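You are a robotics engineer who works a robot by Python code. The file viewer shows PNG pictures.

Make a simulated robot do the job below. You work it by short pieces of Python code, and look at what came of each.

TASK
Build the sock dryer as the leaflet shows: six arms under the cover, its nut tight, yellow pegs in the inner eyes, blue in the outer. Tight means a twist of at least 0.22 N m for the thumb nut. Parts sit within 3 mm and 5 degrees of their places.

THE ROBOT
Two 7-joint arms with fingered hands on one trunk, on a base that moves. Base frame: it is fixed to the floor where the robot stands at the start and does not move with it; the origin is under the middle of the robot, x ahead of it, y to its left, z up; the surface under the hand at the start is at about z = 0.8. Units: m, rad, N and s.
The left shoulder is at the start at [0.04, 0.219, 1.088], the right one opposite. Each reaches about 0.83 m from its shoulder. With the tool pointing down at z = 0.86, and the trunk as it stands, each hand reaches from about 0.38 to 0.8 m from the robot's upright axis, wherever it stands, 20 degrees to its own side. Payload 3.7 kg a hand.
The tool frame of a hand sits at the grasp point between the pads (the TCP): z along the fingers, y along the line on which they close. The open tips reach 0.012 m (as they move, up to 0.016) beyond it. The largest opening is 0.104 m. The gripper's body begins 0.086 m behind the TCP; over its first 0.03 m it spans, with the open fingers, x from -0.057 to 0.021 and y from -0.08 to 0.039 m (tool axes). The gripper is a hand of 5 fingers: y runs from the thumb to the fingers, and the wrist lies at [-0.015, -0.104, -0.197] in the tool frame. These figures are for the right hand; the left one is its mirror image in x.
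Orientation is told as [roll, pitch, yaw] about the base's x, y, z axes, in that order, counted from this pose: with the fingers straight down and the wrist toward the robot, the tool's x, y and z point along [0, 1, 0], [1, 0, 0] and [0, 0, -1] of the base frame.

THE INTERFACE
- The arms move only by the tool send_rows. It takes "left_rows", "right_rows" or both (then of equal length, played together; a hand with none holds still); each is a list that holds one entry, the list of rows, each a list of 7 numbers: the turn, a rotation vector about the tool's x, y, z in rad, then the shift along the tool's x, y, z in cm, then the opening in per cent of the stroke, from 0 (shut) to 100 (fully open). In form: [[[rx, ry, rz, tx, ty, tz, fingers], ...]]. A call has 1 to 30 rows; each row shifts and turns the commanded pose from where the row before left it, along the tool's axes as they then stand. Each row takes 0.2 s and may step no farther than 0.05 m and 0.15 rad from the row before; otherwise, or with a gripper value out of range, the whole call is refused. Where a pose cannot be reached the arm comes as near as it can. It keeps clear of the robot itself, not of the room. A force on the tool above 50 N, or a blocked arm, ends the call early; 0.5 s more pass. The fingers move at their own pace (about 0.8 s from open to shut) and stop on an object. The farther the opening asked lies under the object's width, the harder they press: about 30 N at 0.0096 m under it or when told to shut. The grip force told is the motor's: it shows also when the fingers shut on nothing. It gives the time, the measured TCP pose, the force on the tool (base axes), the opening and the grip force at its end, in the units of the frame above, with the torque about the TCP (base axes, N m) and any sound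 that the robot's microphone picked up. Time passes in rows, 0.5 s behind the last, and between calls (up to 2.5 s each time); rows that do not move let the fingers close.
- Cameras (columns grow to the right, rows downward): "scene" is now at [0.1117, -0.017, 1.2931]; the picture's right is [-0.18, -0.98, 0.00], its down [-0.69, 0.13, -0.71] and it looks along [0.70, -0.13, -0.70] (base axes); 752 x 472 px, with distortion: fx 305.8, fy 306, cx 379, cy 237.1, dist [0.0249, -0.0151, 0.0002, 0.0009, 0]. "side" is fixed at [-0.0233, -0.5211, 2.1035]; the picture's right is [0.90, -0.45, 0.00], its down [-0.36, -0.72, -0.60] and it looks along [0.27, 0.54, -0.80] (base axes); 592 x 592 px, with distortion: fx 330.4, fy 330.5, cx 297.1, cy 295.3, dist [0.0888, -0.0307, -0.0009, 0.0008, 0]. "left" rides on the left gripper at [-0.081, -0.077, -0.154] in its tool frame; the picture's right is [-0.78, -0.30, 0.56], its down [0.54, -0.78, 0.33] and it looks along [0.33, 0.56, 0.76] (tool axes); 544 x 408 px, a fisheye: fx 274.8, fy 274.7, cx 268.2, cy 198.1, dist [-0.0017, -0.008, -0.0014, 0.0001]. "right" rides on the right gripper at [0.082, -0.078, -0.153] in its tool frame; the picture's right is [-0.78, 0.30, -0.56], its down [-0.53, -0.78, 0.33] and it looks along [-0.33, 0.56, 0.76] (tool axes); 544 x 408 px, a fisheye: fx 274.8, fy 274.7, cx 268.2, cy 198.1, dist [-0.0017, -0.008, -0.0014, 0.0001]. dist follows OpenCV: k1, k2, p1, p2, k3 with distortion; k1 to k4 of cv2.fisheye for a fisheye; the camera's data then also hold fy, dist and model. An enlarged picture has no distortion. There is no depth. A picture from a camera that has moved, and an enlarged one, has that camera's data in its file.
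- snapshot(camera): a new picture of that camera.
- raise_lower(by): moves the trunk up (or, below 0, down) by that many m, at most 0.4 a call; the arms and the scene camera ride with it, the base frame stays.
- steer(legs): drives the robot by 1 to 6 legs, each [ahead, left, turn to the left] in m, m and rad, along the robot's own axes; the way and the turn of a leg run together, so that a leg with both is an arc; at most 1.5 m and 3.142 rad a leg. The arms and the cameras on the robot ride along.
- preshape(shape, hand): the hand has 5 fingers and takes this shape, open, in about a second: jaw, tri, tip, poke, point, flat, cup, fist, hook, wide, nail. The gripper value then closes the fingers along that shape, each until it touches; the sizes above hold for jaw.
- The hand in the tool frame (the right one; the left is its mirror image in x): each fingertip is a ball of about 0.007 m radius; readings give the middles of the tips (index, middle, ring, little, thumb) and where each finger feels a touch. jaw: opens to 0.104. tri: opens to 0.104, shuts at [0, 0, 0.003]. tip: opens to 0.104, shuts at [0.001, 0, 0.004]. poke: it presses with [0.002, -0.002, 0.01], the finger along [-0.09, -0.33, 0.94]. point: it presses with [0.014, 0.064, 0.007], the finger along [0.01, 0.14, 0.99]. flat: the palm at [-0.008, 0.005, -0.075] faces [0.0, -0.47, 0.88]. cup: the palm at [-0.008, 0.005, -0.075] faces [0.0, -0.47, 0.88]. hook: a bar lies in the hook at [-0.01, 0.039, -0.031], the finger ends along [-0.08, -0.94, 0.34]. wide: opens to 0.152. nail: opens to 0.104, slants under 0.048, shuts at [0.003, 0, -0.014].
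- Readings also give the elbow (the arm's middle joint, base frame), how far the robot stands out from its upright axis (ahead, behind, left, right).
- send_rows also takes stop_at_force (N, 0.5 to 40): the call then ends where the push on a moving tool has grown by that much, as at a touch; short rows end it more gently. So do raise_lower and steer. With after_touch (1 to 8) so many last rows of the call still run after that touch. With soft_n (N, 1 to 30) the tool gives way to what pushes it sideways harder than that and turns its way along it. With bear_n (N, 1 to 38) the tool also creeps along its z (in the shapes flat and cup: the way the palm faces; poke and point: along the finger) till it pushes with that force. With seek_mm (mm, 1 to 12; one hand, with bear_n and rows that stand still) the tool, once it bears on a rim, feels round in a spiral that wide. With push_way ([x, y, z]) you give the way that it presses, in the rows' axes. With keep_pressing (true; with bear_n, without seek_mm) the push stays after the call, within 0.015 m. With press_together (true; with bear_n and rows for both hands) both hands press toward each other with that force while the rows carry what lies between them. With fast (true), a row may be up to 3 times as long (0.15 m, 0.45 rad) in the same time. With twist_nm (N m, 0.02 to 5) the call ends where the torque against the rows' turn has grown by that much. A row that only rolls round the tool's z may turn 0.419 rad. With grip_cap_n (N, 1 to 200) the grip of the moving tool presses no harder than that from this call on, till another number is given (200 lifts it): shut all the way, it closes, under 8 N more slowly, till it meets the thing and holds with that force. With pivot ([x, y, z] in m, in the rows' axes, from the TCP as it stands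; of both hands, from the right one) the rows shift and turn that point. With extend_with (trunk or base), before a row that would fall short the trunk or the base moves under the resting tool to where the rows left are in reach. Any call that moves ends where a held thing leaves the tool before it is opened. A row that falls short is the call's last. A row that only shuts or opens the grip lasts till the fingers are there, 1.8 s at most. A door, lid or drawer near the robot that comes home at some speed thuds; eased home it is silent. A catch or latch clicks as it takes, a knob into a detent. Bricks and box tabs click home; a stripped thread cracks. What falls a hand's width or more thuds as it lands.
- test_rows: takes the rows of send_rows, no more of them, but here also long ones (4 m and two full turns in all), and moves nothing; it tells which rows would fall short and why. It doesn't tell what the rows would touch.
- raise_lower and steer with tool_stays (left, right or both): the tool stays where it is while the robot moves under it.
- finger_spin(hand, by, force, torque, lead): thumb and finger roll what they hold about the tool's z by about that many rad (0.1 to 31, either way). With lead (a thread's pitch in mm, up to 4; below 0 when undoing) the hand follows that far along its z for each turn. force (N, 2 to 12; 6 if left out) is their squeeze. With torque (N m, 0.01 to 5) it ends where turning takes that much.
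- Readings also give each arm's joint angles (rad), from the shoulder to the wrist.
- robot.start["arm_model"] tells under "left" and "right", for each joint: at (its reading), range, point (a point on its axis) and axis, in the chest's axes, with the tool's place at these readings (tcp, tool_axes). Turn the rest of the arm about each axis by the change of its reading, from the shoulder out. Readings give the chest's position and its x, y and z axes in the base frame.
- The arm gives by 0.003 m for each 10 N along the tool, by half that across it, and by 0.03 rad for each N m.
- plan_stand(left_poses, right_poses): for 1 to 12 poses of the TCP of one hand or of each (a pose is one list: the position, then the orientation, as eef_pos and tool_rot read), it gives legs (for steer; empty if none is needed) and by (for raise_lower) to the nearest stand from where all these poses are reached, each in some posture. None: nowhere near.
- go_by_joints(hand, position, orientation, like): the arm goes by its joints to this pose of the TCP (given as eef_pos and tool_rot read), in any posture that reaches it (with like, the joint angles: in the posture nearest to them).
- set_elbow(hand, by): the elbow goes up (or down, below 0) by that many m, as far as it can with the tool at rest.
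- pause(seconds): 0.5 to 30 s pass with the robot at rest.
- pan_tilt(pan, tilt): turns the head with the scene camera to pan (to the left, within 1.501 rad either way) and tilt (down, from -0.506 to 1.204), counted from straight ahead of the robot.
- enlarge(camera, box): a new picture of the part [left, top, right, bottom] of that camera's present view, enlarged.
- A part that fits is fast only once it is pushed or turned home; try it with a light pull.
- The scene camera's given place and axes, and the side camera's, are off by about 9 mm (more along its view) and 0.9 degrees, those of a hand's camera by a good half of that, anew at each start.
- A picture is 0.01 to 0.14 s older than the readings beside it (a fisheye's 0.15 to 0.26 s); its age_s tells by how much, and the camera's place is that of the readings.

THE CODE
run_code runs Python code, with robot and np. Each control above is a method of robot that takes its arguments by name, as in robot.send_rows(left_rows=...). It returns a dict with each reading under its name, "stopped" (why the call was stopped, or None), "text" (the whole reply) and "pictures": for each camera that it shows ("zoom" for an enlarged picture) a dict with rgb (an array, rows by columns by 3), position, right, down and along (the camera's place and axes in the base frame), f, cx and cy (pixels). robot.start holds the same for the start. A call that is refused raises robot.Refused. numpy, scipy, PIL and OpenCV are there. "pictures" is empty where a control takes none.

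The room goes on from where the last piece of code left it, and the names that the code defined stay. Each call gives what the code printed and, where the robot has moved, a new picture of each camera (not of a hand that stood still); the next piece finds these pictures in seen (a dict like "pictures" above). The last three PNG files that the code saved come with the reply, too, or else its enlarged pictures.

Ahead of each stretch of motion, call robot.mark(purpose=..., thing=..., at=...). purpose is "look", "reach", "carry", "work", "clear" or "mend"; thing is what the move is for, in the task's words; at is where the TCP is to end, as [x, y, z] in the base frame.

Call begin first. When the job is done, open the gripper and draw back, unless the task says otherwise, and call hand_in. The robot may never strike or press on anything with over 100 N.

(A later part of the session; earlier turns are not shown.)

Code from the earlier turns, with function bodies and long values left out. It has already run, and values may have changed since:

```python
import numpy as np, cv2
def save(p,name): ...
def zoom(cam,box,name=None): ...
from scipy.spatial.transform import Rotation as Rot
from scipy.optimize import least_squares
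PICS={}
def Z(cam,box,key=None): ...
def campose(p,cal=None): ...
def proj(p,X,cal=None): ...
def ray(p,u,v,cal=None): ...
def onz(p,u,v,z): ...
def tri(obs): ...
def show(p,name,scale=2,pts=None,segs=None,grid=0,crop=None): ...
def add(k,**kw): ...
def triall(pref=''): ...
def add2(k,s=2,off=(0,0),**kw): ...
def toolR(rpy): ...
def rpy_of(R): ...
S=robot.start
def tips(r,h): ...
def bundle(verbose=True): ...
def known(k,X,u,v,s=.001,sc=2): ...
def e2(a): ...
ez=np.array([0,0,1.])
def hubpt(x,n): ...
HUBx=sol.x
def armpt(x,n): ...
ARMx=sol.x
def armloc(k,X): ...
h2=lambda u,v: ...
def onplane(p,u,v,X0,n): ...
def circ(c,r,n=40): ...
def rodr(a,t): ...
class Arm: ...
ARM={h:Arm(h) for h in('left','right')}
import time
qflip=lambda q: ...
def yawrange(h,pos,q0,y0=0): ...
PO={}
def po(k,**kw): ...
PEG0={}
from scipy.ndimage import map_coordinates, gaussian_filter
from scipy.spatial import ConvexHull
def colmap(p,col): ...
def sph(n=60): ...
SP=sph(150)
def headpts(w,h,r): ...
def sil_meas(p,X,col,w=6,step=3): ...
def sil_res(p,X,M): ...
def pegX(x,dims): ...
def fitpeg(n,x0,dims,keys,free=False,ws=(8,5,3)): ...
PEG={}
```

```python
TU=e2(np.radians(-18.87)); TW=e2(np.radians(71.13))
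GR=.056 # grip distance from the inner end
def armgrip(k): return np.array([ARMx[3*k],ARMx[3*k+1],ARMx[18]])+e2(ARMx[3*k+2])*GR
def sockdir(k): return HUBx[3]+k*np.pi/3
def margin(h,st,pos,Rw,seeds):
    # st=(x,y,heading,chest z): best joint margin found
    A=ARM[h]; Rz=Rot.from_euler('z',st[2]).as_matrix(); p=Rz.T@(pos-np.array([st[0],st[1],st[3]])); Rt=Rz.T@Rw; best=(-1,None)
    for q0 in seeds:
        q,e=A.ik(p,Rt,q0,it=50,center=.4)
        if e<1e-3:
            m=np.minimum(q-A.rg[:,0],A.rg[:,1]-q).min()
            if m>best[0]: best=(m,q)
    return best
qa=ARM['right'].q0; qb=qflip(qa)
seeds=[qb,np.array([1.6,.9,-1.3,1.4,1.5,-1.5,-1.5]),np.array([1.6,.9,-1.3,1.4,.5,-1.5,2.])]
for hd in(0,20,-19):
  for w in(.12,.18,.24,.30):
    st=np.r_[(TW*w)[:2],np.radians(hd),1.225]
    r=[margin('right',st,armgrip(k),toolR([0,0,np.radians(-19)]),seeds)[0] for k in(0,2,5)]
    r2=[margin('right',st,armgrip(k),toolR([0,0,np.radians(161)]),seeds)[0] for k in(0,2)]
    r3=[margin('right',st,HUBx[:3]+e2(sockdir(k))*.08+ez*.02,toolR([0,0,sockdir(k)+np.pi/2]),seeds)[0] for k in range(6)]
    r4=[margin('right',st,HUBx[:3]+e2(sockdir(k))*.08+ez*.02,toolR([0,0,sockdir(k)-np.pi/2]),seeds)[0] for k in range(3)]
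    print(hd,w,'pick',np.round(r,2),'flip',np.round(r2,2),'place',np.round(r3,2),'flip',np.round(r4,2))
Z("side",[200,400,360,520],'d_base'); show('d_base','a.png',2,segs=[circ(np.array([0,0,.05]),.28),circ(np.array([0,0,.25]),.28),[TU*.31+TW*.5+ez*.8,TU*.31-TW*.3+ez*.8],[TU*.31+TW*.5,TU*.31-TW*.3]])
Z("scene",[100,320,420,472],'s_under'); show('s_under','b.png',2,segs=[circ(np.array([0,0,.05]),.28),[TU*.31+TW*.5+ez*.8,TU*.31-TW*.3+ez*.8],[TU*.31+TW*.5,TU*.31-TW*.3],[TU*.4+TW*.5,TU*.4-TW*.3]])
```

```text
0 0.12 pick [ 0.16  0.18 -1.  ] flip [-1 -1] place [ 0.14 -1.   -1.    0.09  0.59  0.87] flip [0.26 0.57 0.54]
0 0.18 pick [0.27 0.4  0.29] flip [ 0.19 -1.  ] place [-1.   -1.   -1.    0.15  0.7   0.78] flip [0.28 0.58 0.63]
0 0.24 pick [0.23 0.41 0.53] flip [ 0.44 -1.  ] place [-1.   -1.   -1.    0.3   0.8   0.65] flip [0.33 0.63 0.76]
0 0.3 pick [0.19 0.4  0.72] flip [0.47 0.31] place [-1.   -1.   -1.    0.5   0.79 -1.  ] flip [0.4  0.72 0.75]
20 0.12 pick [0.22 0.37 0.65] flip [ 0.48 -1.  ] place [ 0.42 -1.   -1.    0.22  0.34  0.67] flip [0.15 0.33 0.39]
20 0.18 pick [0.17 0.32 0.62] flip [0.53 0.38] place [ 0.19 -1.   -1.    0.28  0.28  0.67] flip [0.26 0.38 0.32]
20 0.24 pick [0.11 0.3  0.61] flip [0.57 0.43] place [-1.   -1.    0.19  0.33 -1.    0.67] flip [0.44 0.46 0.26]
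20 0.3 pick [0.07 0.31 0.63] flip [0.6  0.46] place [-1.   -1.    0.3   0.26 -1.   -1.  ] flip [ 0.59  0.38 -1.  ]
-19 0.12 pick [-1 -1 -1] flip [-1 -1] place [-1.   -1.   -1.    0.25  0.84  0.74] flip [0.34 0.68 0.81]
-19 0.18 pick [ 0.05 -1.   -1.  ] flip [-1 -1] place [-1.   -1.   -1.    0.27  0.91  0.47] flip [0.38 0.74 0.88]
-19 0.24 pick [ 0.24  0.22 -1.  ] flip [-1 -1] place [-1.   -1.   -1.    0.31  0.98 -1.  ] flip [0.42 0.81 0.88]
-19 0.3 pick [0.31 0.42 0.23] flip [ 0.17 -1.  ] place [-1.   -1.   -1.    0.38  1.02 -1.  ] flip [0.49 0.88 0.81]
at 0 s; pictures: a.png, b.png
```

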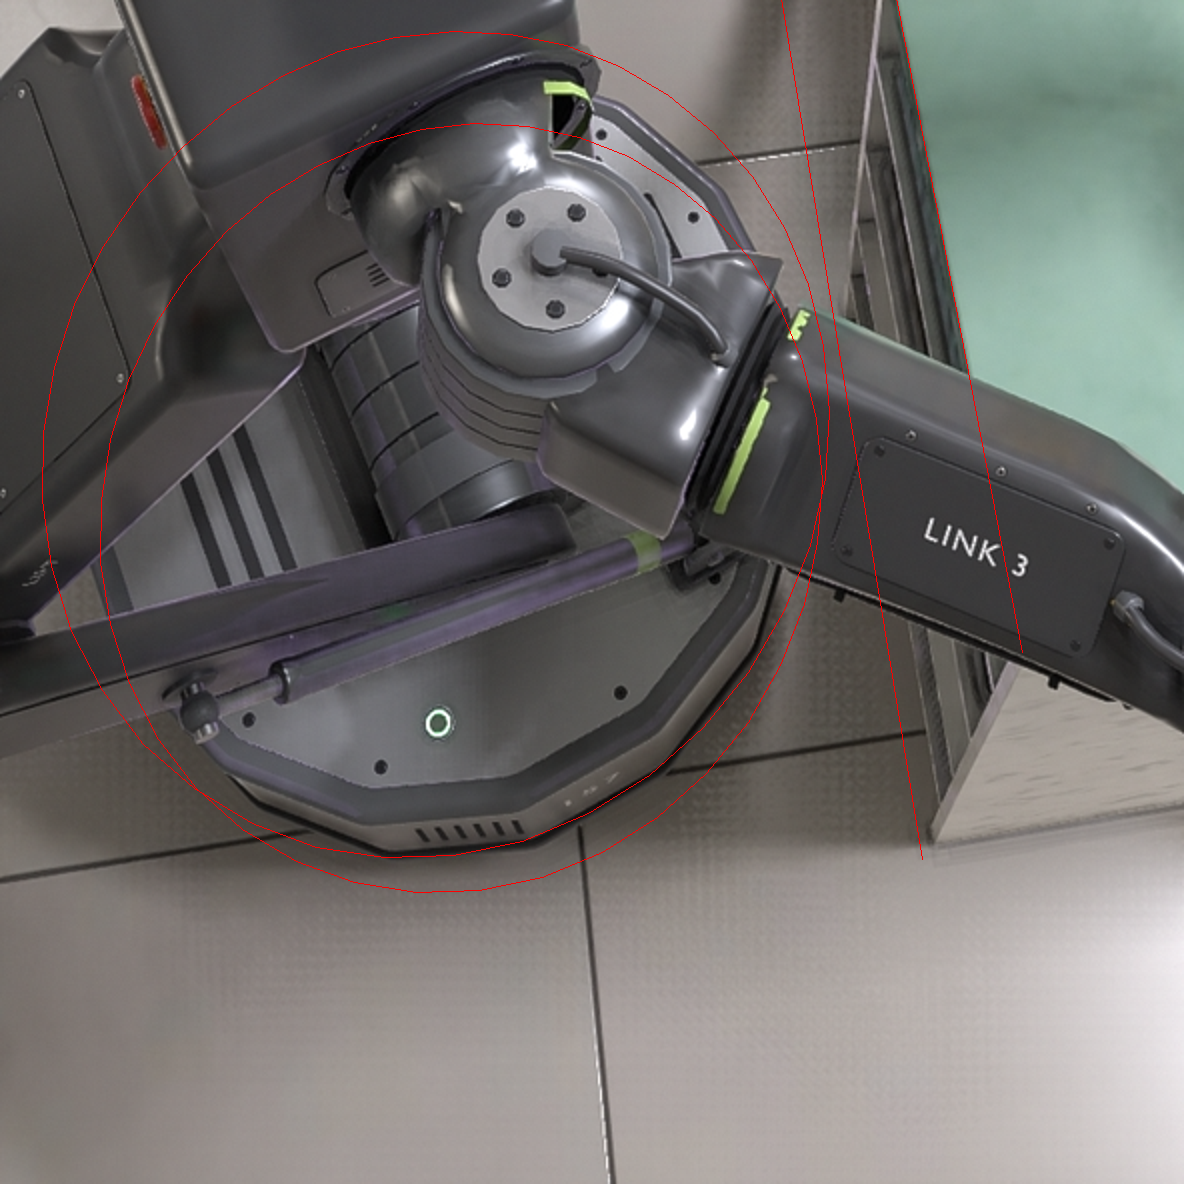

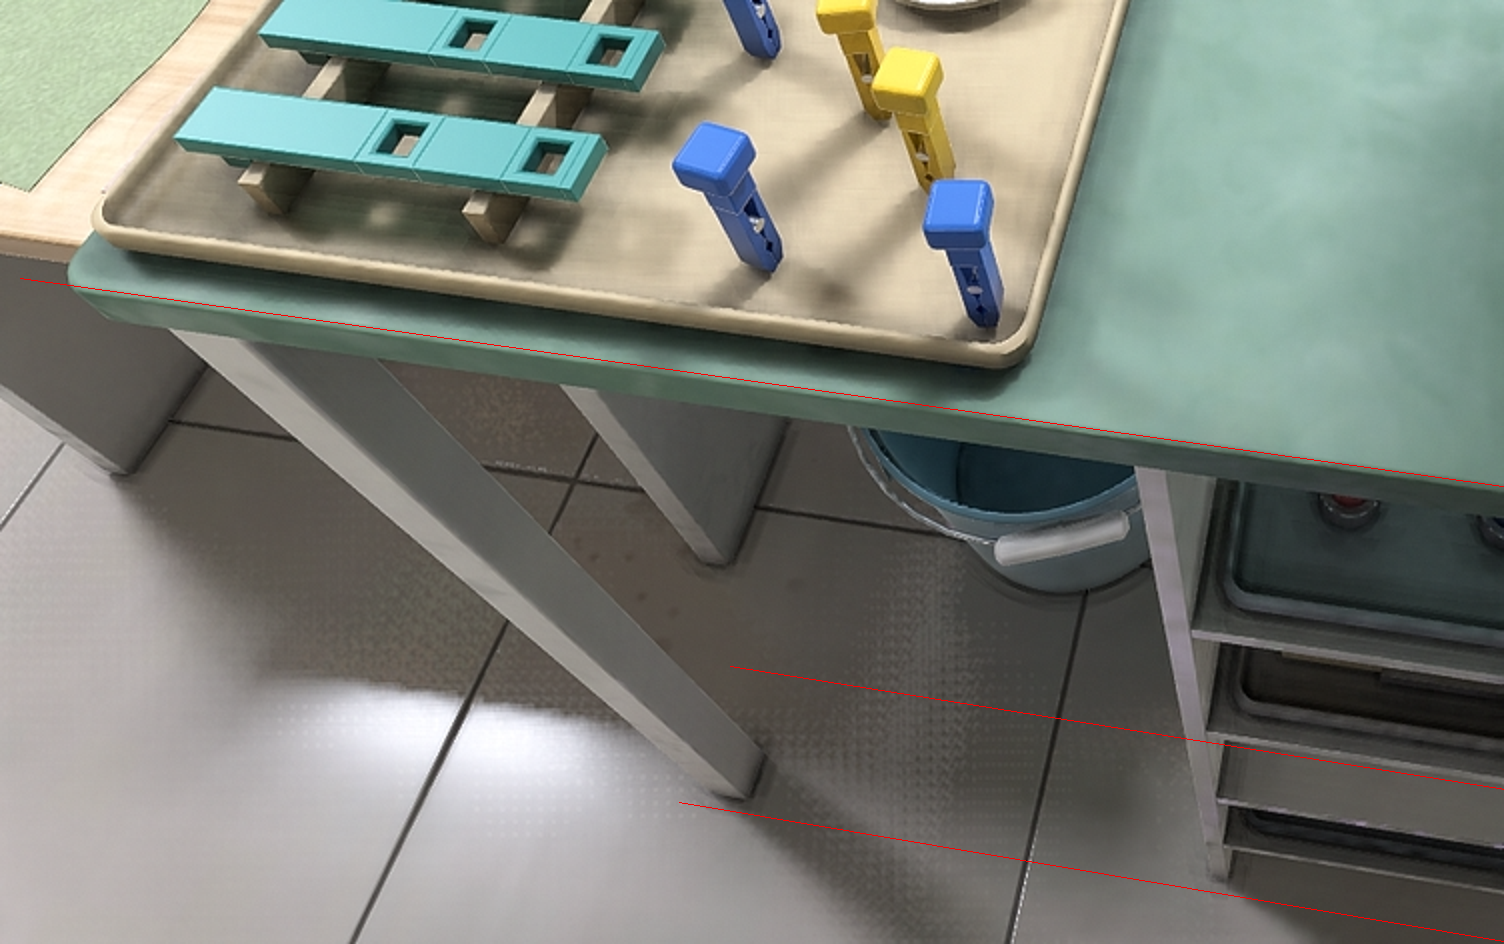

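```python
def chest(st,pos,Rw):
    Rz=Rot.from_euler('z',st[2]).as_matrix(); return Rz.T@(pos-np.array([st[0],st[1],st[3]])),Rz.T@Rw
def track(h,st,q,p0,y0,p1,y1,n=None):
    A=ARM[h]; n=n or int(max(abs(y1-y0)/15,np.linalg.norm(p1-p0)/.06))+1; mm=9
    for s in np.linspace(0,1,n+1)[1:]:
        p,R=chest(st,p0+(p1-p0)*s,toolR([0,0,np.radians(y0+(y1-y0)*s)]))
        q,e=A.ik(p,R,q,it=24,center=.4)
        if e>1e-3: return -s,q
        mm=min(mm,np.minimum(q-A.rg[:,0],A.rg[:,1]-q).min())
    return mm,q
t0=time.time()
for hd in(10,20,30,40,50):
  for w in(.06,.12,.18):
    st=np.r_[(TW*w+TU*.015)[:2],np.radians(hd),1.225]
    r=[margin('right',st,armgrip(k),toolR([0,0,np.radians(-19)]),[qb]) for k in(0,2,5)]
    if r[1][1] is None: print(hd,w,'no'); continue
    r3=[track('right',st,r[1][1],armgrip(2)+ez*.15,-19,HUBx[:3]+e2(sockdir(k))*.08+ez*.03,y)[0] for k,y in[(0,93),(1,153),(2,-147),(2,213),(3,-87),(4,-27),(5,33)]]
    r2=[track('right',st,r[1][1],armgrip(2)+ez*.1,-19,armgrip(k),161)[0] for k in (0,2)]
    print(hd,w,'pick',np.round([a[0] for a in r],2),'place',np.round(r3,2),'flip',np.round(r2,2))
print(time.time()-t0)
```

```text
10 0.06 pick [ 0.13  0.18 -1.  ] place [ 0.31  0.05 -0.11  0.03  0.03  0.2   0.32] flip [-0.92 -0.77]
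10 0.12 pick [0.23 0.39 0.35] place [ 0.23  0.03 -0.67 -1.    0.03  0.16  0.31] flip [ 0.23 -0.92]
10 0.18 pick [0.17 0.33 0.59] place [ 0.14  0.05 -0.67 -1.    0.06  0.12  0.28] flip [0.36 0.31]
20 0.06 pick [0.25 0.4  0.38] place [ 0.33  0.06 -0.56  0.03 -0.9   0.08  0.29] flip [ 0.21 -0.92]
20 0.12 pick [0.2  0.32 0.61] place [ 0.31  0.03 -0.56 -0.94  0.04  0.05  0.22] flip [0.35 0.1 ]
20 0.18 pick [0.13 0.27 0.55] place [ 0.21 -1.   -0.56 -0.81 -0.6  -0.45  0.15] flip [0.31 0.33]
30 0.06 pick [0.22 0.32 0.6 ] place [ 0.3   0.04 -0.44 -0.88 -0.8  -0.55  0.18] flip [ 0.34 -1.  ]
30 0.12 pick [0.17 0.27 0.53] place [ 0.22  0.1  -0.44 -1.   -0.6  -0.45  0.1 ] flip [0.3  0.31]
30 0.18 pick [0.09 0.23 0.5 ] place [ 0.11  0.11 -0.44 -1.   -0.4  -0.27  0.03] flip [0.26 0.28]
40 0.06 pick [0.2  0.27 0.52] place [ 0.2   0.18 -0.44  0.04 -0.6  -0.45  0.07] flip [0.3  0.31]
40 0.12 pick [0.12 0.23 0.49] place [ 0.1   0.12 -0.44 -1.   -0.4  -0.36 -0.36] flip [0.26 0.27]
40 0.18 pick [0.06 0.2  0.5 ] place [-0.2  -0.25 -0.44 -0.19 -0.3  -0.18 -0.18] flip [0.22 0.23]
50 0.06 pick [0.16 0.25 0.5 ] place [ 0.11  0.12 -0.44 -1.   -0.5  -0.36 -0.36] flip [0.26 0.27]
50 0.12 pick [0.08 0.21 0.51] place [-0.3  -0.25 -0.11 -0.19 -0.3  -0.27 -0.27] flip [0.22 0.23]
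50 0.18 pick [0.03 0.2  0.55] place [-0.1  -0.08 -0.33 -0.06 -0.1  -0.09 -0.09] flip [0.09 0.14]
10.694186687469482
at 0 s; pictures: none, as the robot has not moved
```

```python
def rowsfrom(p,R,way,g):
    out=[]
    for p1,R1 in way:
        out.append([*Rot.from_matrix(R.T@R1).as_rotvec(),*(R.T@(p1-p)*100),g]); p,R=p1,R1
    return [[float(v) for v in r] for r in out]
def tocur(st,pos,Rw):
    p,R=chest(st,pos,Rw); return p+np.array(S['chest position']),R
def seg(p0,y0,p1,y1,n): return [(p0+(p1-p0)*s,toolR([0,0,np.radians(y0+(y1-y0)*s)])) for s in np.linspace(0,1,n+1)[1:]]
def dry(st,way,h='left'):
    W=[tocur(st,*w) for w in way]; p=np.array(S[h+'_eef_pos']); R=toolR(S[h+'_tool_rot'])
    return robot.test_rows(**{h+'_rows':[rowsfrom(p,R,W,50)]})
st=np.r_[(TW*-.08+TU*.0)[:2],np.radians(-55),1.22]
pl=lambda k:HUBx[:3]+e2(sockdir(k))*.08+ez*.005
way=[(armgrip(2)+ez*.15,toolR([0,0,np.radians(-19)])),(armgrip(2),toolR([0,0,np.radians(-19)])),(armgrip(2)+ez*.2,toolR([0,0,np.radians(-19)]))]+seg(armgrip(2)+ez*.2,-19,pl(1)+ez*.06,-207,6)+seg(pl(1)+ez*.06,-207,pl(1),-207,1)
t0=time.time(); r=dry(st,way); print(r,time.time()-t0)
p=PICS['0side']
for uv in[(172,372),(178,358),(190,260),(97,470),(133,440)]: print(onz(p,*uv,0.),onz(p,*uv,.85))
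```

```text
{'stopped': None, 'text': 'left hand would fall short: row 3 (row 3: joint 2 at its end (1 is at the shoulder); short by 0.008 m and 0.0 rad; another posture of the arm reaches the last pose; with extend_with the robot looks for a place from which the rows are in reach)\nleft fingertips at the last pose, as now bent (base frame): [[0.411, 0.34, 0.864], [0.419, 0.324, 0.863], [0.426, 0.309, 0.867], [0.435, 0.297, 0.886], [0.518, 0.389, 0.866]]', 'left hand would fall short': 'row 3 (row 3: joint 2 at its end (1 is at the shoulder); short by 0.008 m and 0.0 rad; another posture of the arm reaches the last pose; with extend_with the robot looks for a place from which the rows are in reach)', 'left fingertips at the last pose, as now bent (base frame)': [[0.411, 0.34, 0.864], [0.419, 0.324, 0.863], [0.426, 0.309, 0.867], [0.435, 0.297, 0.886], [0.518, 0.389, 0.866]], 'pictures': {}} 1.2544925212860107
[-0.3656  0.6952  0.    ] [-0.2281  0.2029  0.85  ]
[-0.3046  0.7784  0.    ] [-0.1918  0.2525  0.85  ]
[0.0233 1.641  0.    ] [0.0035 0.7663 0.85  ]
[-0.8656  0.311   0.    ] [-0.5259 -0.026   0.85  ]
[-0.6658  0.3783  0.    ] [-0.4069  0.0141  0.85  ]
at 0 s; pictures: scene, side
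```

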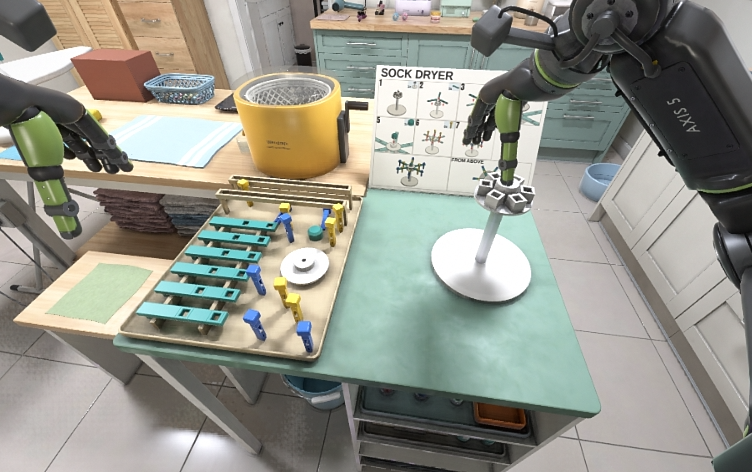

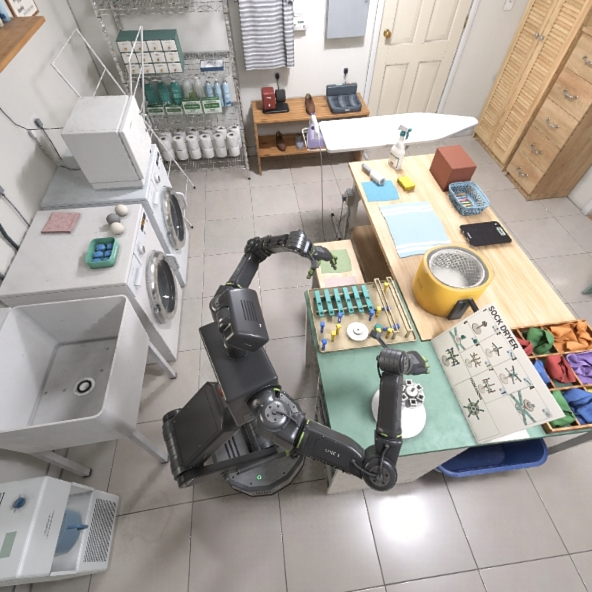

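```python
import re
Ry=lambda y:toolR([0,0,np.radians(y)])
def short(r):
    t=r['text'].split('\n')[0]
    if 'fall short' not in t or 'no row' in t: return 'ok'
    return re.sub(r'\(1 is at the shoulder\)|left hand would fall short: ','',t).split('; another')[0].split('; with ext')[0][:110]
def cyc(st,a,k,y,y0=-19):
    g=armgrip(a); up=g+ez*.12
    way=[(up,Ry(-19))]+(seg(up,-19,up,y0,3) if y0!=-19 else [])+[(g,Ry(y0)),(up,Ry(y0))]+seg(up,y0,pl(k)+ez*.06,y,5)+[(pl(k),Ry(y))]
    return short(dry(st,way))
for hd,w in[(-40,-.1),(-45,-.05),(-45,-.14),(-55,-.02)]:
    st=np.r_[(TW*w+TU*.015)[:2],np.radians(hd),1.225]; print(hd,w)
    for a,k,y in[(0,0,93),(1,1,-207),(2,2,-147),(3,3,-87),(4,4,-27),(5,5,33)]: print('  ',a,k,y,cyc(st,a,k,y))
```

```text
-40 -0.1
   0 0 93 row 8, 9 (row 8: joint 6 at its end ; short by 0.015 m and 0.052 rad; no clear posture reaches the last pose f
   1 1 -207 ok
   2 2 -147 ok
   3 3 -87 ok
   4 4 -27 ok
   5 5 33 ok
-45 -0.05
   0 0 93 row 1, 5, 8, 9 (row 1: joint 4 at its end ; short by 0.298 m and 0.244 rad; no clear posture reaches the last 
   1 1 -207 ok
   2 2 -147 ok
   3 3 -87 ok
   4 4 -27 ok
   5 5 33 ok
-45 -0.14
   0 0 93 ok
   1 1 -207 ok
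   2 2 -147 ok
   3 3 -87 ok
   4 4 -27 ok
   5 5 33 ok
-55 -0.02
   0 0 93 row 1, 2, 3, 4, 5, 6, 8 (row 1: joint 4 at its end ; short by 0.401 m and 0.419 rad
   1 1 -207 row 1, 2, 3, 8, 9 (row 1: joint 4 at its end ; short by 0.363 m and 0.384 rad
   2 2 -147 ok
   3 3 -87 ok
   4 4 -27 ok
   5 5 33 ok
at 0 s; pictures: scene, side
```

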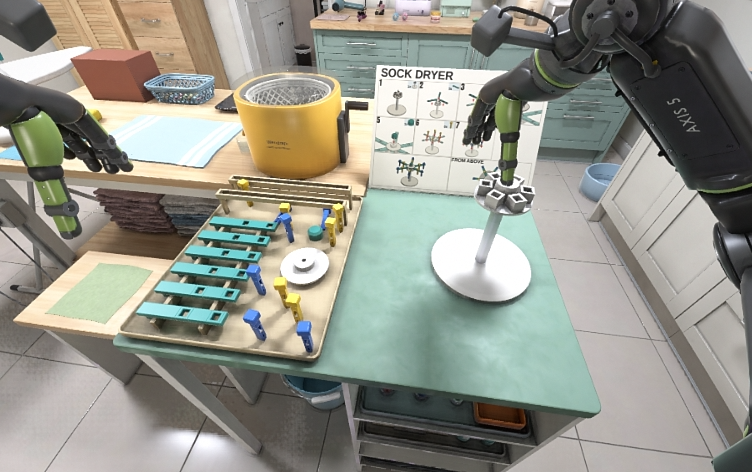

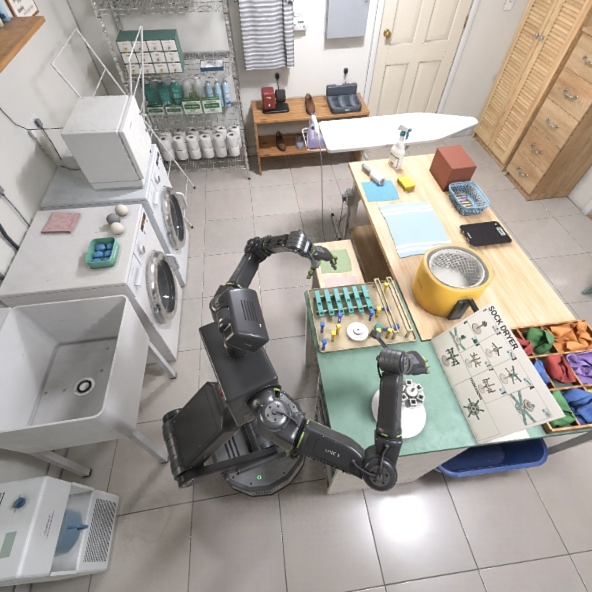

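```python
LAST=dict(S)
def upd(r,quiet=False,h='left'):
    LAST.update({k:v for k,v in r.items() if k!='pictures'})
    if not quiet:
        extra=[l for l in r['text'].split('\n') if not re.match(r'(clock|left_|right_|trunk travel|robot x|stands out|chest|head pan)',l)]
        print('t',r.get('clock'),h,np.array(r[h+'_eef_pos']),np.degrees(r[h+'_tool_rot']).round(1),'F',r[h+'_ft_force'],'T',r[h+'_torque'],'w',r[h+'_grip_width'],'g',r[h+'_finger_force'],'stop',r['stopped'],extra)
    return r
def pose(h='left'): return np.array(LAST[h+'_eef_pos']),toolR(LAST[h+'_tool_rot'])
pct=lambda w:float(np.clip(w/.104*100,0,100))
def send(way,g,h='left',**kw):
    p,R=pose(h); rows=rowsfrom(p,R,way,0); g=np.broadcast_to(g,len(rows))
    for r,a in zip(rows,g): r[6]=float(a)
    return upd(robot.send_rows(**{h+'_rows':[rows]},**kw),h=h)
def test(way,h='left'):
    p,R=pose(h); return robot.test_rows(**{h+'_rows':[rowsfrom(p,R,way,50)]})['text'].split('\n')[0]
from scipy.ndimage import gaussian_filter1d
def unwrap_near(y,ref): return y+360*np.round((ref-y)/360)
YAW={'left':0.,'right':0.}
def curyaw(h='left'):
    y=unwrap_near(np.degrees(LAST[h+'_tool_rot'][2]),YAW[h]); return y
def path(vias,h='left',v=.042,w=.135,blend=.03,ease=2.0):
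    """vias: list of (pos, rpy in degrees, unwrapped). Rounded corners, eased ends."""
    p0,R=pose(h); e0=np.degrees(LAST[h+'_tool_rot']); e0[2]=curyaw(h)
    K=[np.r_[p0,e0]]+[np.r_[p,(0,0,e) if np.isscalar(e) else e] for p,e in vias]; K=np.array(K,float)
    L=np.maximum(np.linalg.norm(np.diff(K[:,:3],axis=0),axis=1)/v,np.radians(np.linalg.norm(np.diff(K[:,3:],axis=0),axis=1))/w)+1e-6
    s=np.r_[0,np.cumsum(L)]; ss=np.linspace(0,s[-1],600); D=np.stack([np.interp(ss,s,K[:,i]) for i in range(6)],1)
    sg=blend/v/2/(ss[1]-ss[0])
    if len(K)>2 and sg>0:
        m=min(int(4*sg)+1,599); E=np.r_[2*D[0]-D[m:0:-1],D,2*D[-1]-D[-2:-m-2:-1]]; D=gaussian_filter1d(E,sg,axis=0,mode='nearest')[m:-m]; D[0]=K[0]; D[-1]=K[-1]
    n=max(2,int(np.ceil(s[-1]+ease))); a=min(ease,n/2); t=np.arange(1,n+1)
    u=np.where(t<a,t*t/(2*a),np.where(t>n-a,(n-a)-(n-t)**2/(2*a),t-a/2))/(n-a)
    Q=np.stack([np.interp(u*s[-1],ss,D[:,i]) for i in range(6)],1)
    path.last=Q
    return [(q[:3],toolR(np.radians(q[3:]))) for q in Q]
def go(vias,g,h='left',g0=None,check=True,kw={},**pk):
    way=path(vias,h,**pk); Q=path.last; assert len(way)<=30,len(way)
    if check:
        t=test(way,h)
        if 'fall short' in t and not t.startswith('no '): raise Exception(t)
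    gs=g if g0 is None else np.r_[np.full(min(g0[1],len(way)-1),g0[0]),np.full(len(way)-min(g0[1],len(way)-1),g)]
    r=send(way,gs,h,**kw); YAW[h]=Q[-1,5]; return r
g=armgrip(0); pre=g+ez*.05
way=path([(pre+ez*.06,-18.9),(pre,-18.9)]); print(len(way),test(way))
robot.mark(purpose="reach",thing="arm",at=[float(v) for v in g])
r=upd(robot.preshape(shape="tri",hand="left")); print(r['left_fingertips'])
r=send(path([(pre+ez*.06,-18.9),(pre,-18.9)]),pct(.032)); YAW['left']=-18.9
print(r['text'])
```

```text
7 every row is in reach
t 0.9 left [0.4534 0.2201 1.0857] [-0.1  0.1  0. ] F [-0.1, -0.3, 0.6] T [0.03, -0.01, -0.03] w 0.1022 g 0.2 stop None []
[[-0.0086, 0.0581, 0.0033], [0.009, 0.0584, 0.0045], [0.0248, -0.0073, -0.0499], [0.0356, -0.0087, -0.055], [-0.0002, -0.0582, 0.0021]]
t 3.5 left [0.4727 0.2596 0.8855] [  0.3  -0.2 -19. ] F [-0.7, -0.5, 0.5] T [0.01, 0.01, 0.0] w 0.0336 g 0.2 stop None ["left joints allow a turn about the tool's z of: [3.316, -2.443]"]
clock: 3.5
left_eef_pos: [0.4727, 0.2596, 0.8855]
left_tool_rot: [0.005, -0.004, -0.331]
left_ft_force: [-0.7, -0.5, 0.5]
left_torque: [0.01, 0.01, 0.0]
left_grip_width: 0.0336
left_finger_force: 0.2
left_shape: tri
left_fingertips: [[-0.0092, 0.023, 0.0042], [0.0075, 0.023, 0.0032], [0.025, -0.0066, -0.0557], [0.0373, -0.0075, -0.062], [-0.0003, -0.0246, 0.0031]]
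left_joint angles: [0.99, 1.154, -0.895, 2.072, 1.119, -1.222, 0.511]
left_elbow: [0.165, 0.5017, 1.0213]
right_eef_pos: [0.4909, -0.2604, 1.0605]
right_tool_rot: [0.0, 0.003, 0.001]
right_ft_force: [0.7, -1.2, -0.1]
right_torque: [0.02, -0.05, -0.05]
right_grip_width: 0.1036
right_finger_force: 0.0
right_shape: jaw
right_fingertips: [[0.006, 0.0582, 0.0025], [-0.0116, 0.0592, 0.004], [-0.0282, 0.0592, -0.0004], [-0.0418, 0.0562, -0.0192], [-0.0007, -0.0594, 0.0026]]
right_joint angles: [1.438, 0.902, -0.785, 1.894, -1.969, 1.82, -2.386]
right_elbow: [0.2457, -0.4597, 1.0755]
left joints allow a turn about the tool's z of: [3.316, -2.443]
trunk travel left (down, up): [-0.325, 0.146]
robot x, y, heading: [0.0044, 0.0013, 0.002]
stands out: [0.567, 0.386, 0.578, 0.538]
chest position: [0.001, 0.0001, 1.0885]
chest axes: [[1.0, 0.0, -0.0014], [0.0, 1.0, -0.0002], [0.0014, 0.0002, 1.0]]
head pan, tilt: [-0.185, 0.773]
at 4 s; pictures: scene, left, side
```

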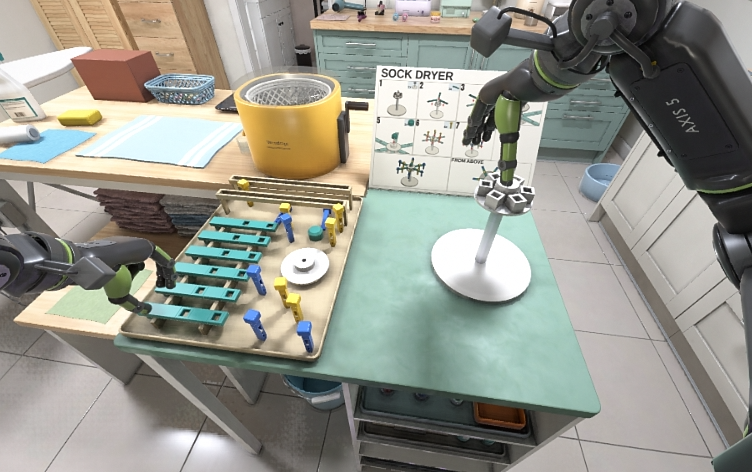

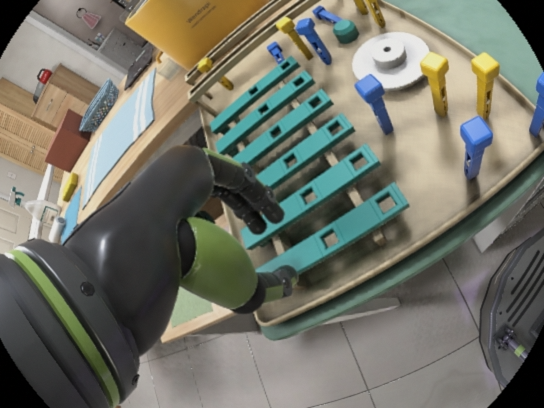

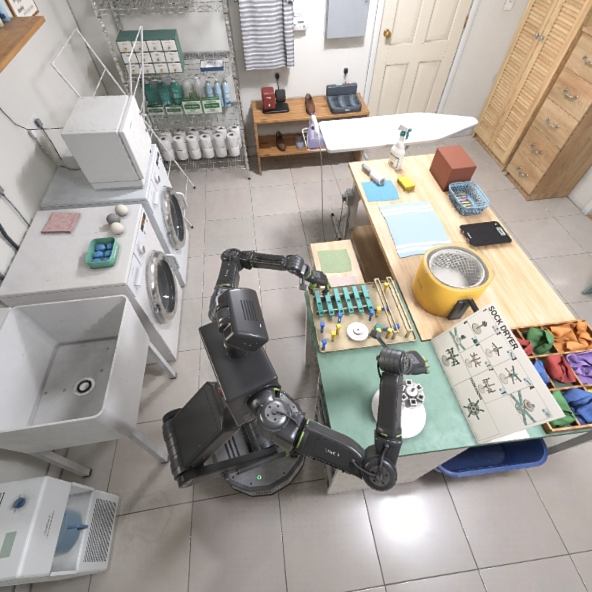

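```python
SIZE={'scene':(752,472),'side':(592,592),'left':(544,408),'right':(544,408)}
def snap(cam,key=None):
    p=dict(robot.snapshot(camera=cam)['pictures'][cam]); p['cam']=cam
    if key: PICS[key]=p
    return p
def look(cam,pts,key=None,pad=6,minw=None,base=None):
    p=base or snap(cam); uv=proj(p,np.array(pts)); lo=uv.min(0)-pad; hi=uv.max(0)+pad; c=(lo+hi)/2; W,Hh=SIZE[cam]
    mw=np.array(minw or {'scene':(100,63),'side':(70,70),'left':(70,70),'right':(70,70)}[cam]); s=np.maximum(hi-lo,mw)/2
    b=np.r_[np.clip(c-s,0,[W-20,Hh-20]),np.clip(c+s,20,[W,Hh])]
    q=Z(cam,b,key); q['pose']=pose('left'); return q
AL,AW,AT=.150,.011,.009
def boxedges(x0,x1,y0,y1,z0,z1):
    c=lambda i,j,k:np.array([(x0,x1)[i],(y0,y1)[j],(z0,z1)[k]]); E=[]; ex,ey,ezz=np.eye(3)
    for a in(0,1):
        for b in(0,1):
            E.append((c(0,a,b),c(1,a,b),ey*(2*a-1),ezz*(2*b-1))); E.append((c(a,0,b),c(a,1,b),ex*(2*a-1),ezz*(2*b-1))); E.append((c(a,b,0),c(a,b,1),ex*(2*a-1),ey*(2*b-1)))
    return E
ARME=boxedges(0,AL,-AW,AW,-AT,0)
def sq(cx,h,z=0,cy=0): return [np.array([cx+a*h,cy+b*h,z]) for a,b in[(-1,-1),(1,-1),(1,1),(-1,1),(-1,-1)]]
def armsegs(T,ten=True):
    c,R=T; s=[[e[0],e[1]] for e in ARME]+[sq(.08,.0061),sq(.135,.0061)]
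    if ten: s+=[[e[0],e[1]] for e in boxedges(TEN-.006,TEN+.006,-.006,.006,-AT-TL,-AT)]
    return [np.array(a)@R.T+c for a in s]
TEN,TL=.010,.017
def armT(k): return np.array([ARMx[3*k],ARMx[3*k+1],ARMx[18]]),Rot.from_euler('z',ARMx[3*k+2]).as_matrix()
p=look('left',np.concatenate(armsegs(armT(0))+armsegs(armT(1))),'l1_a0')
show(p,'a.png',2,segs=armsegs(armT(0),0)+armsegs(armT(1),0),pts=tips(LAST,'left'))
p=look('scene',np.concatenate(armsegs(armT(0))+[tips(LAST,'left')]),'s1_a0',pad=15)
show(p,'b.png',1.5,segs=armsegs(armT(0)),pts=tips(LAST,'left'))
```

```text
at 4 s; pictures: a.png, b.png
```

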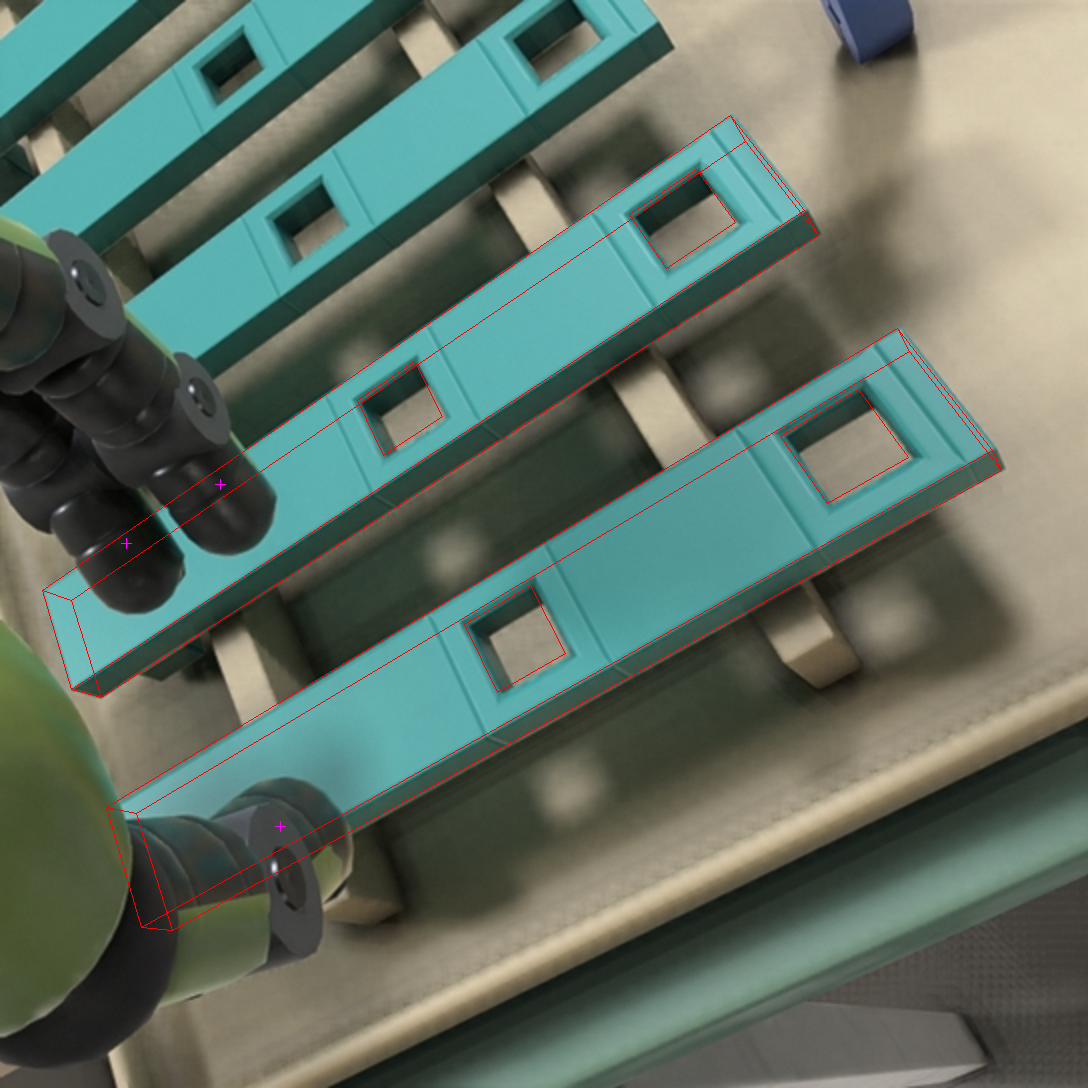

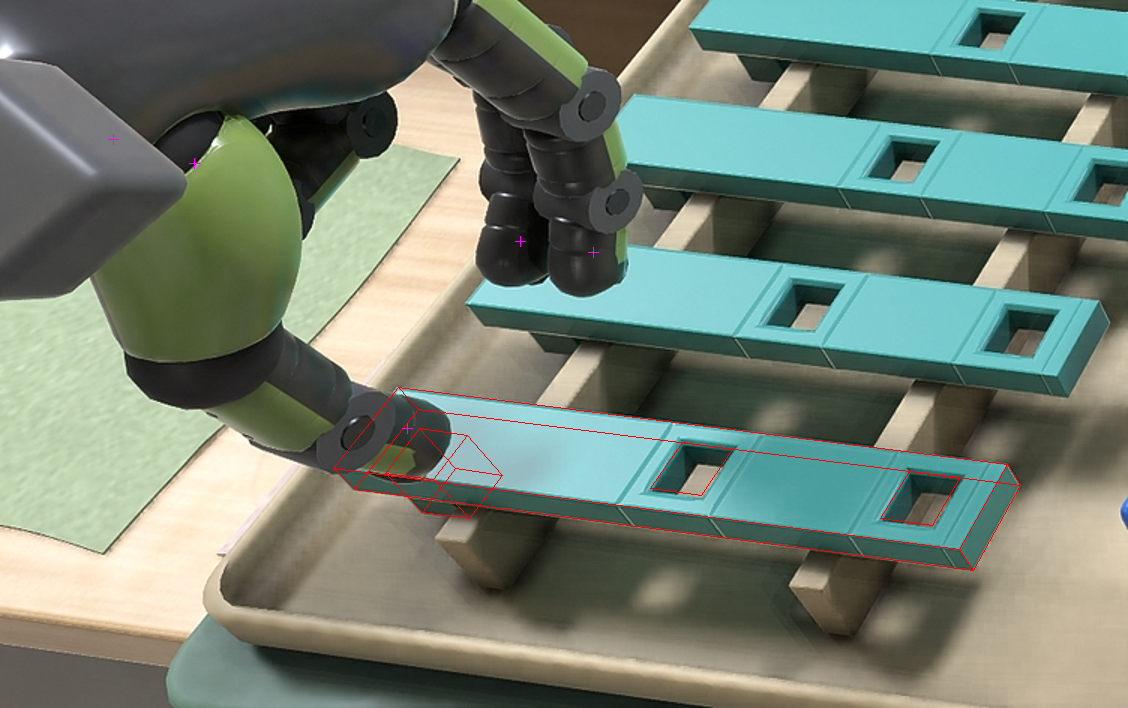

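```python
g=armgrip(0); g[2]=.833
r=go([(g,-18.9)],pct(.032),v=.02,kw=dict(stop_at_force=5))
if not r['stopped']:
    r=upd(robot.send_rows(left_rows=[[[0,0,0,0,0,0,pct(.008)]]],grip_cap_n=20)); print(r['left_fingertips'])
p=look('left',np.concatenate(armsegs(armT(0))),'l2_a0')
show(p,'a.png',1.5,segs=armsegs(armT(0),0),pts=tips(LAST,'left'))
p=look('scene',np.concatenate(armsegs(armT(0))+[tips(LAST,'left')]),'s2_a0',pad=15)
show(p,'b.png',1.5,segs=armsegs(armT(0)),pts=tips(LAST,'left'))
```

```text
t 6.5 left [0.4733 0.257  0.836 ] [ -0.1  -0.2 -19.1] F [-0.5, -0.1, 1.6] T [-0.03, -0.06, 0.0] w 0.0332 g 0.0 stop stopped in row 5 (left hand): the force on the tool changed by as much as was asked; the commanded pose now lies on the row's line, as far along as the tool got ["left joints allow a turn about the tool's z of: [3.316, -2.443]", "stopped in row 5 (left hand): the force on the tool changed by as much as was asked; the commanded pose now lies on the row's line, as far along as the tool got"]
at 7 s; pictures: scene, left, side, a.png, b.png
```

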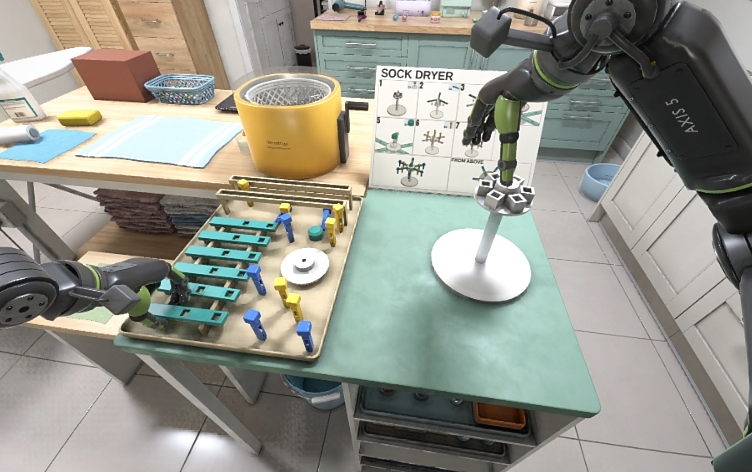

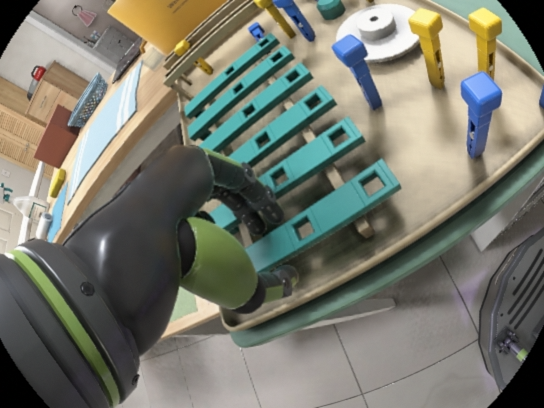

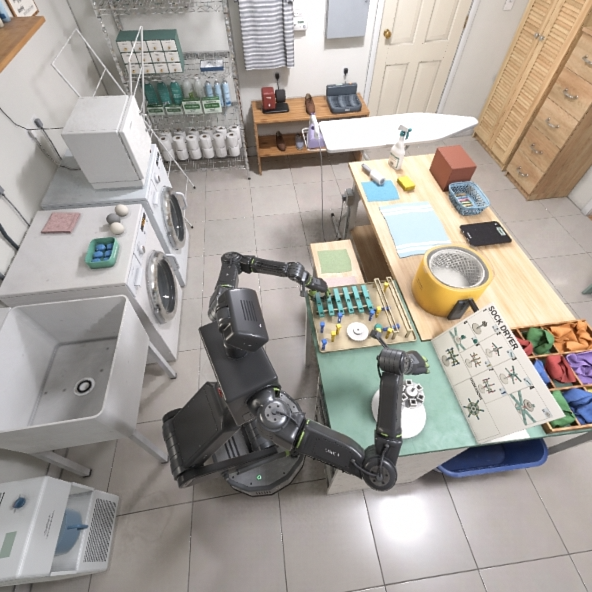

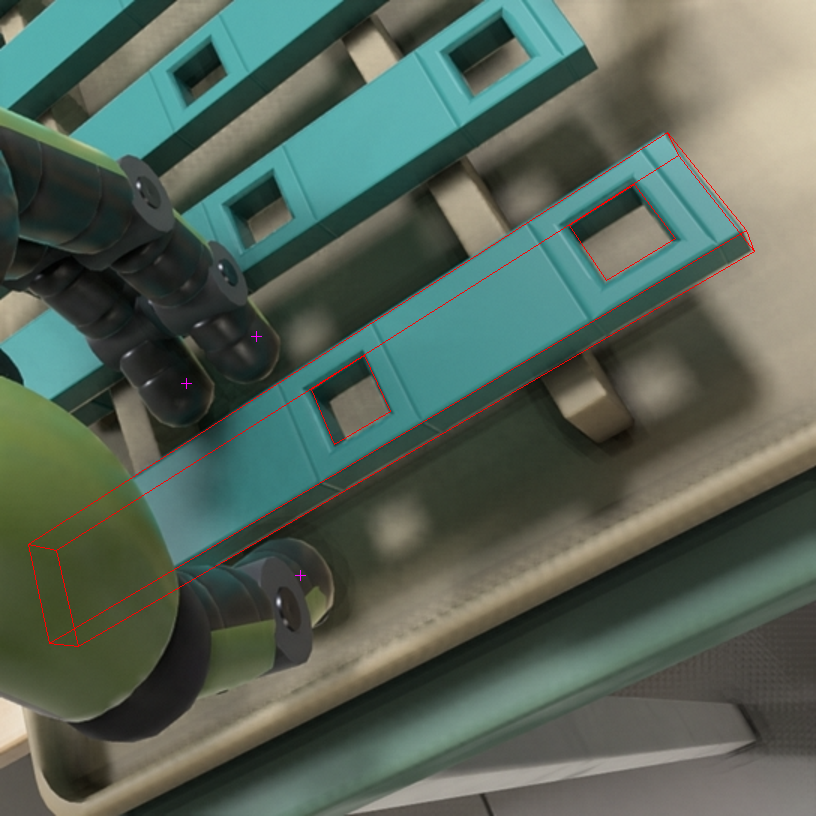

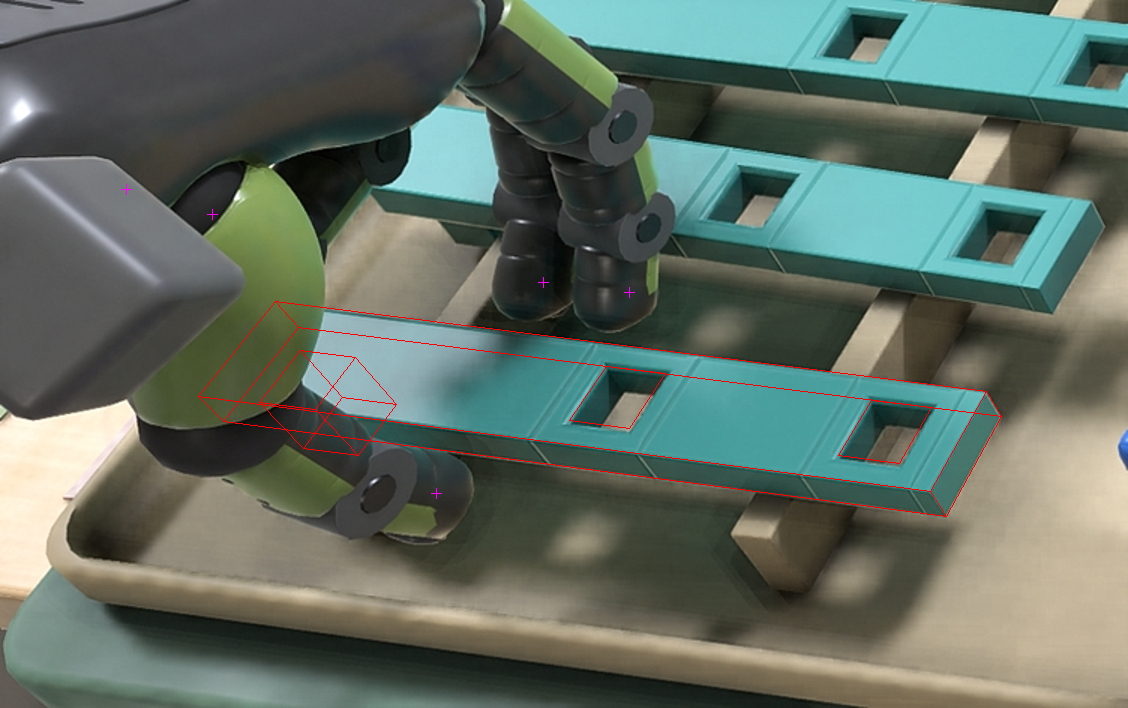

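```python
print('\n'.join(l for l in r['text'].split('\n') if l.startswith('left')))
t=tips(LAST,'left'); print([armloc(0,x)*1000 for x in t[[0,1,4]]])
p=look('side',np.concatenate([t[[0,1,4]]]),'d2',pad=10,minw=(45,45)); show(p,'a.png',1.5,segs=armsegs(armT(0),0)+armsegs(armT(1),0),pts=t)
show('s2_a0','b.png',1.5,segs=armsegs(armT(1),0))
```

```text
left_eef_pos: [0.4733, 0.257, 0.836]
left_tool_rot: [-0.002, -0.004, -0.333]
left_ft_force: [-0.5, -0.1, 1.6]
left_torque: [-0.03, -0.06, 0.0]
left_grip_width: 0.0332
left_finger_force: 0.0
left_shape: tri
left_fingertips: [[-0.0092, 0.023, 0.0042], [0.0092, 0.0227, 0.0041], [0.025, -0.0066, -0.0557], [0.0373, -0.0075, -0.062], [-0.0003, -0.0246, 0.0031]]
left_touch: [-, [0.0092, 0.0377, 0.001], -, -, -]
left_joint angles: [0.885, 1.145, -0.934, 2.042, 1.028, -1.108, 0.518]
left_elbow: [0.1607, 0.4983, 1.0046]
left joints allow a turn about the tool's z of: [3.316, -2.443]
[array([66.9078, 23.7993, -1.592 ]), array([48.5068, 23.5563, -1.53  ]), array([ 57.8574, -23.7767,  -0.7002])]
at 7 s; pictures: a.png, b.png
```

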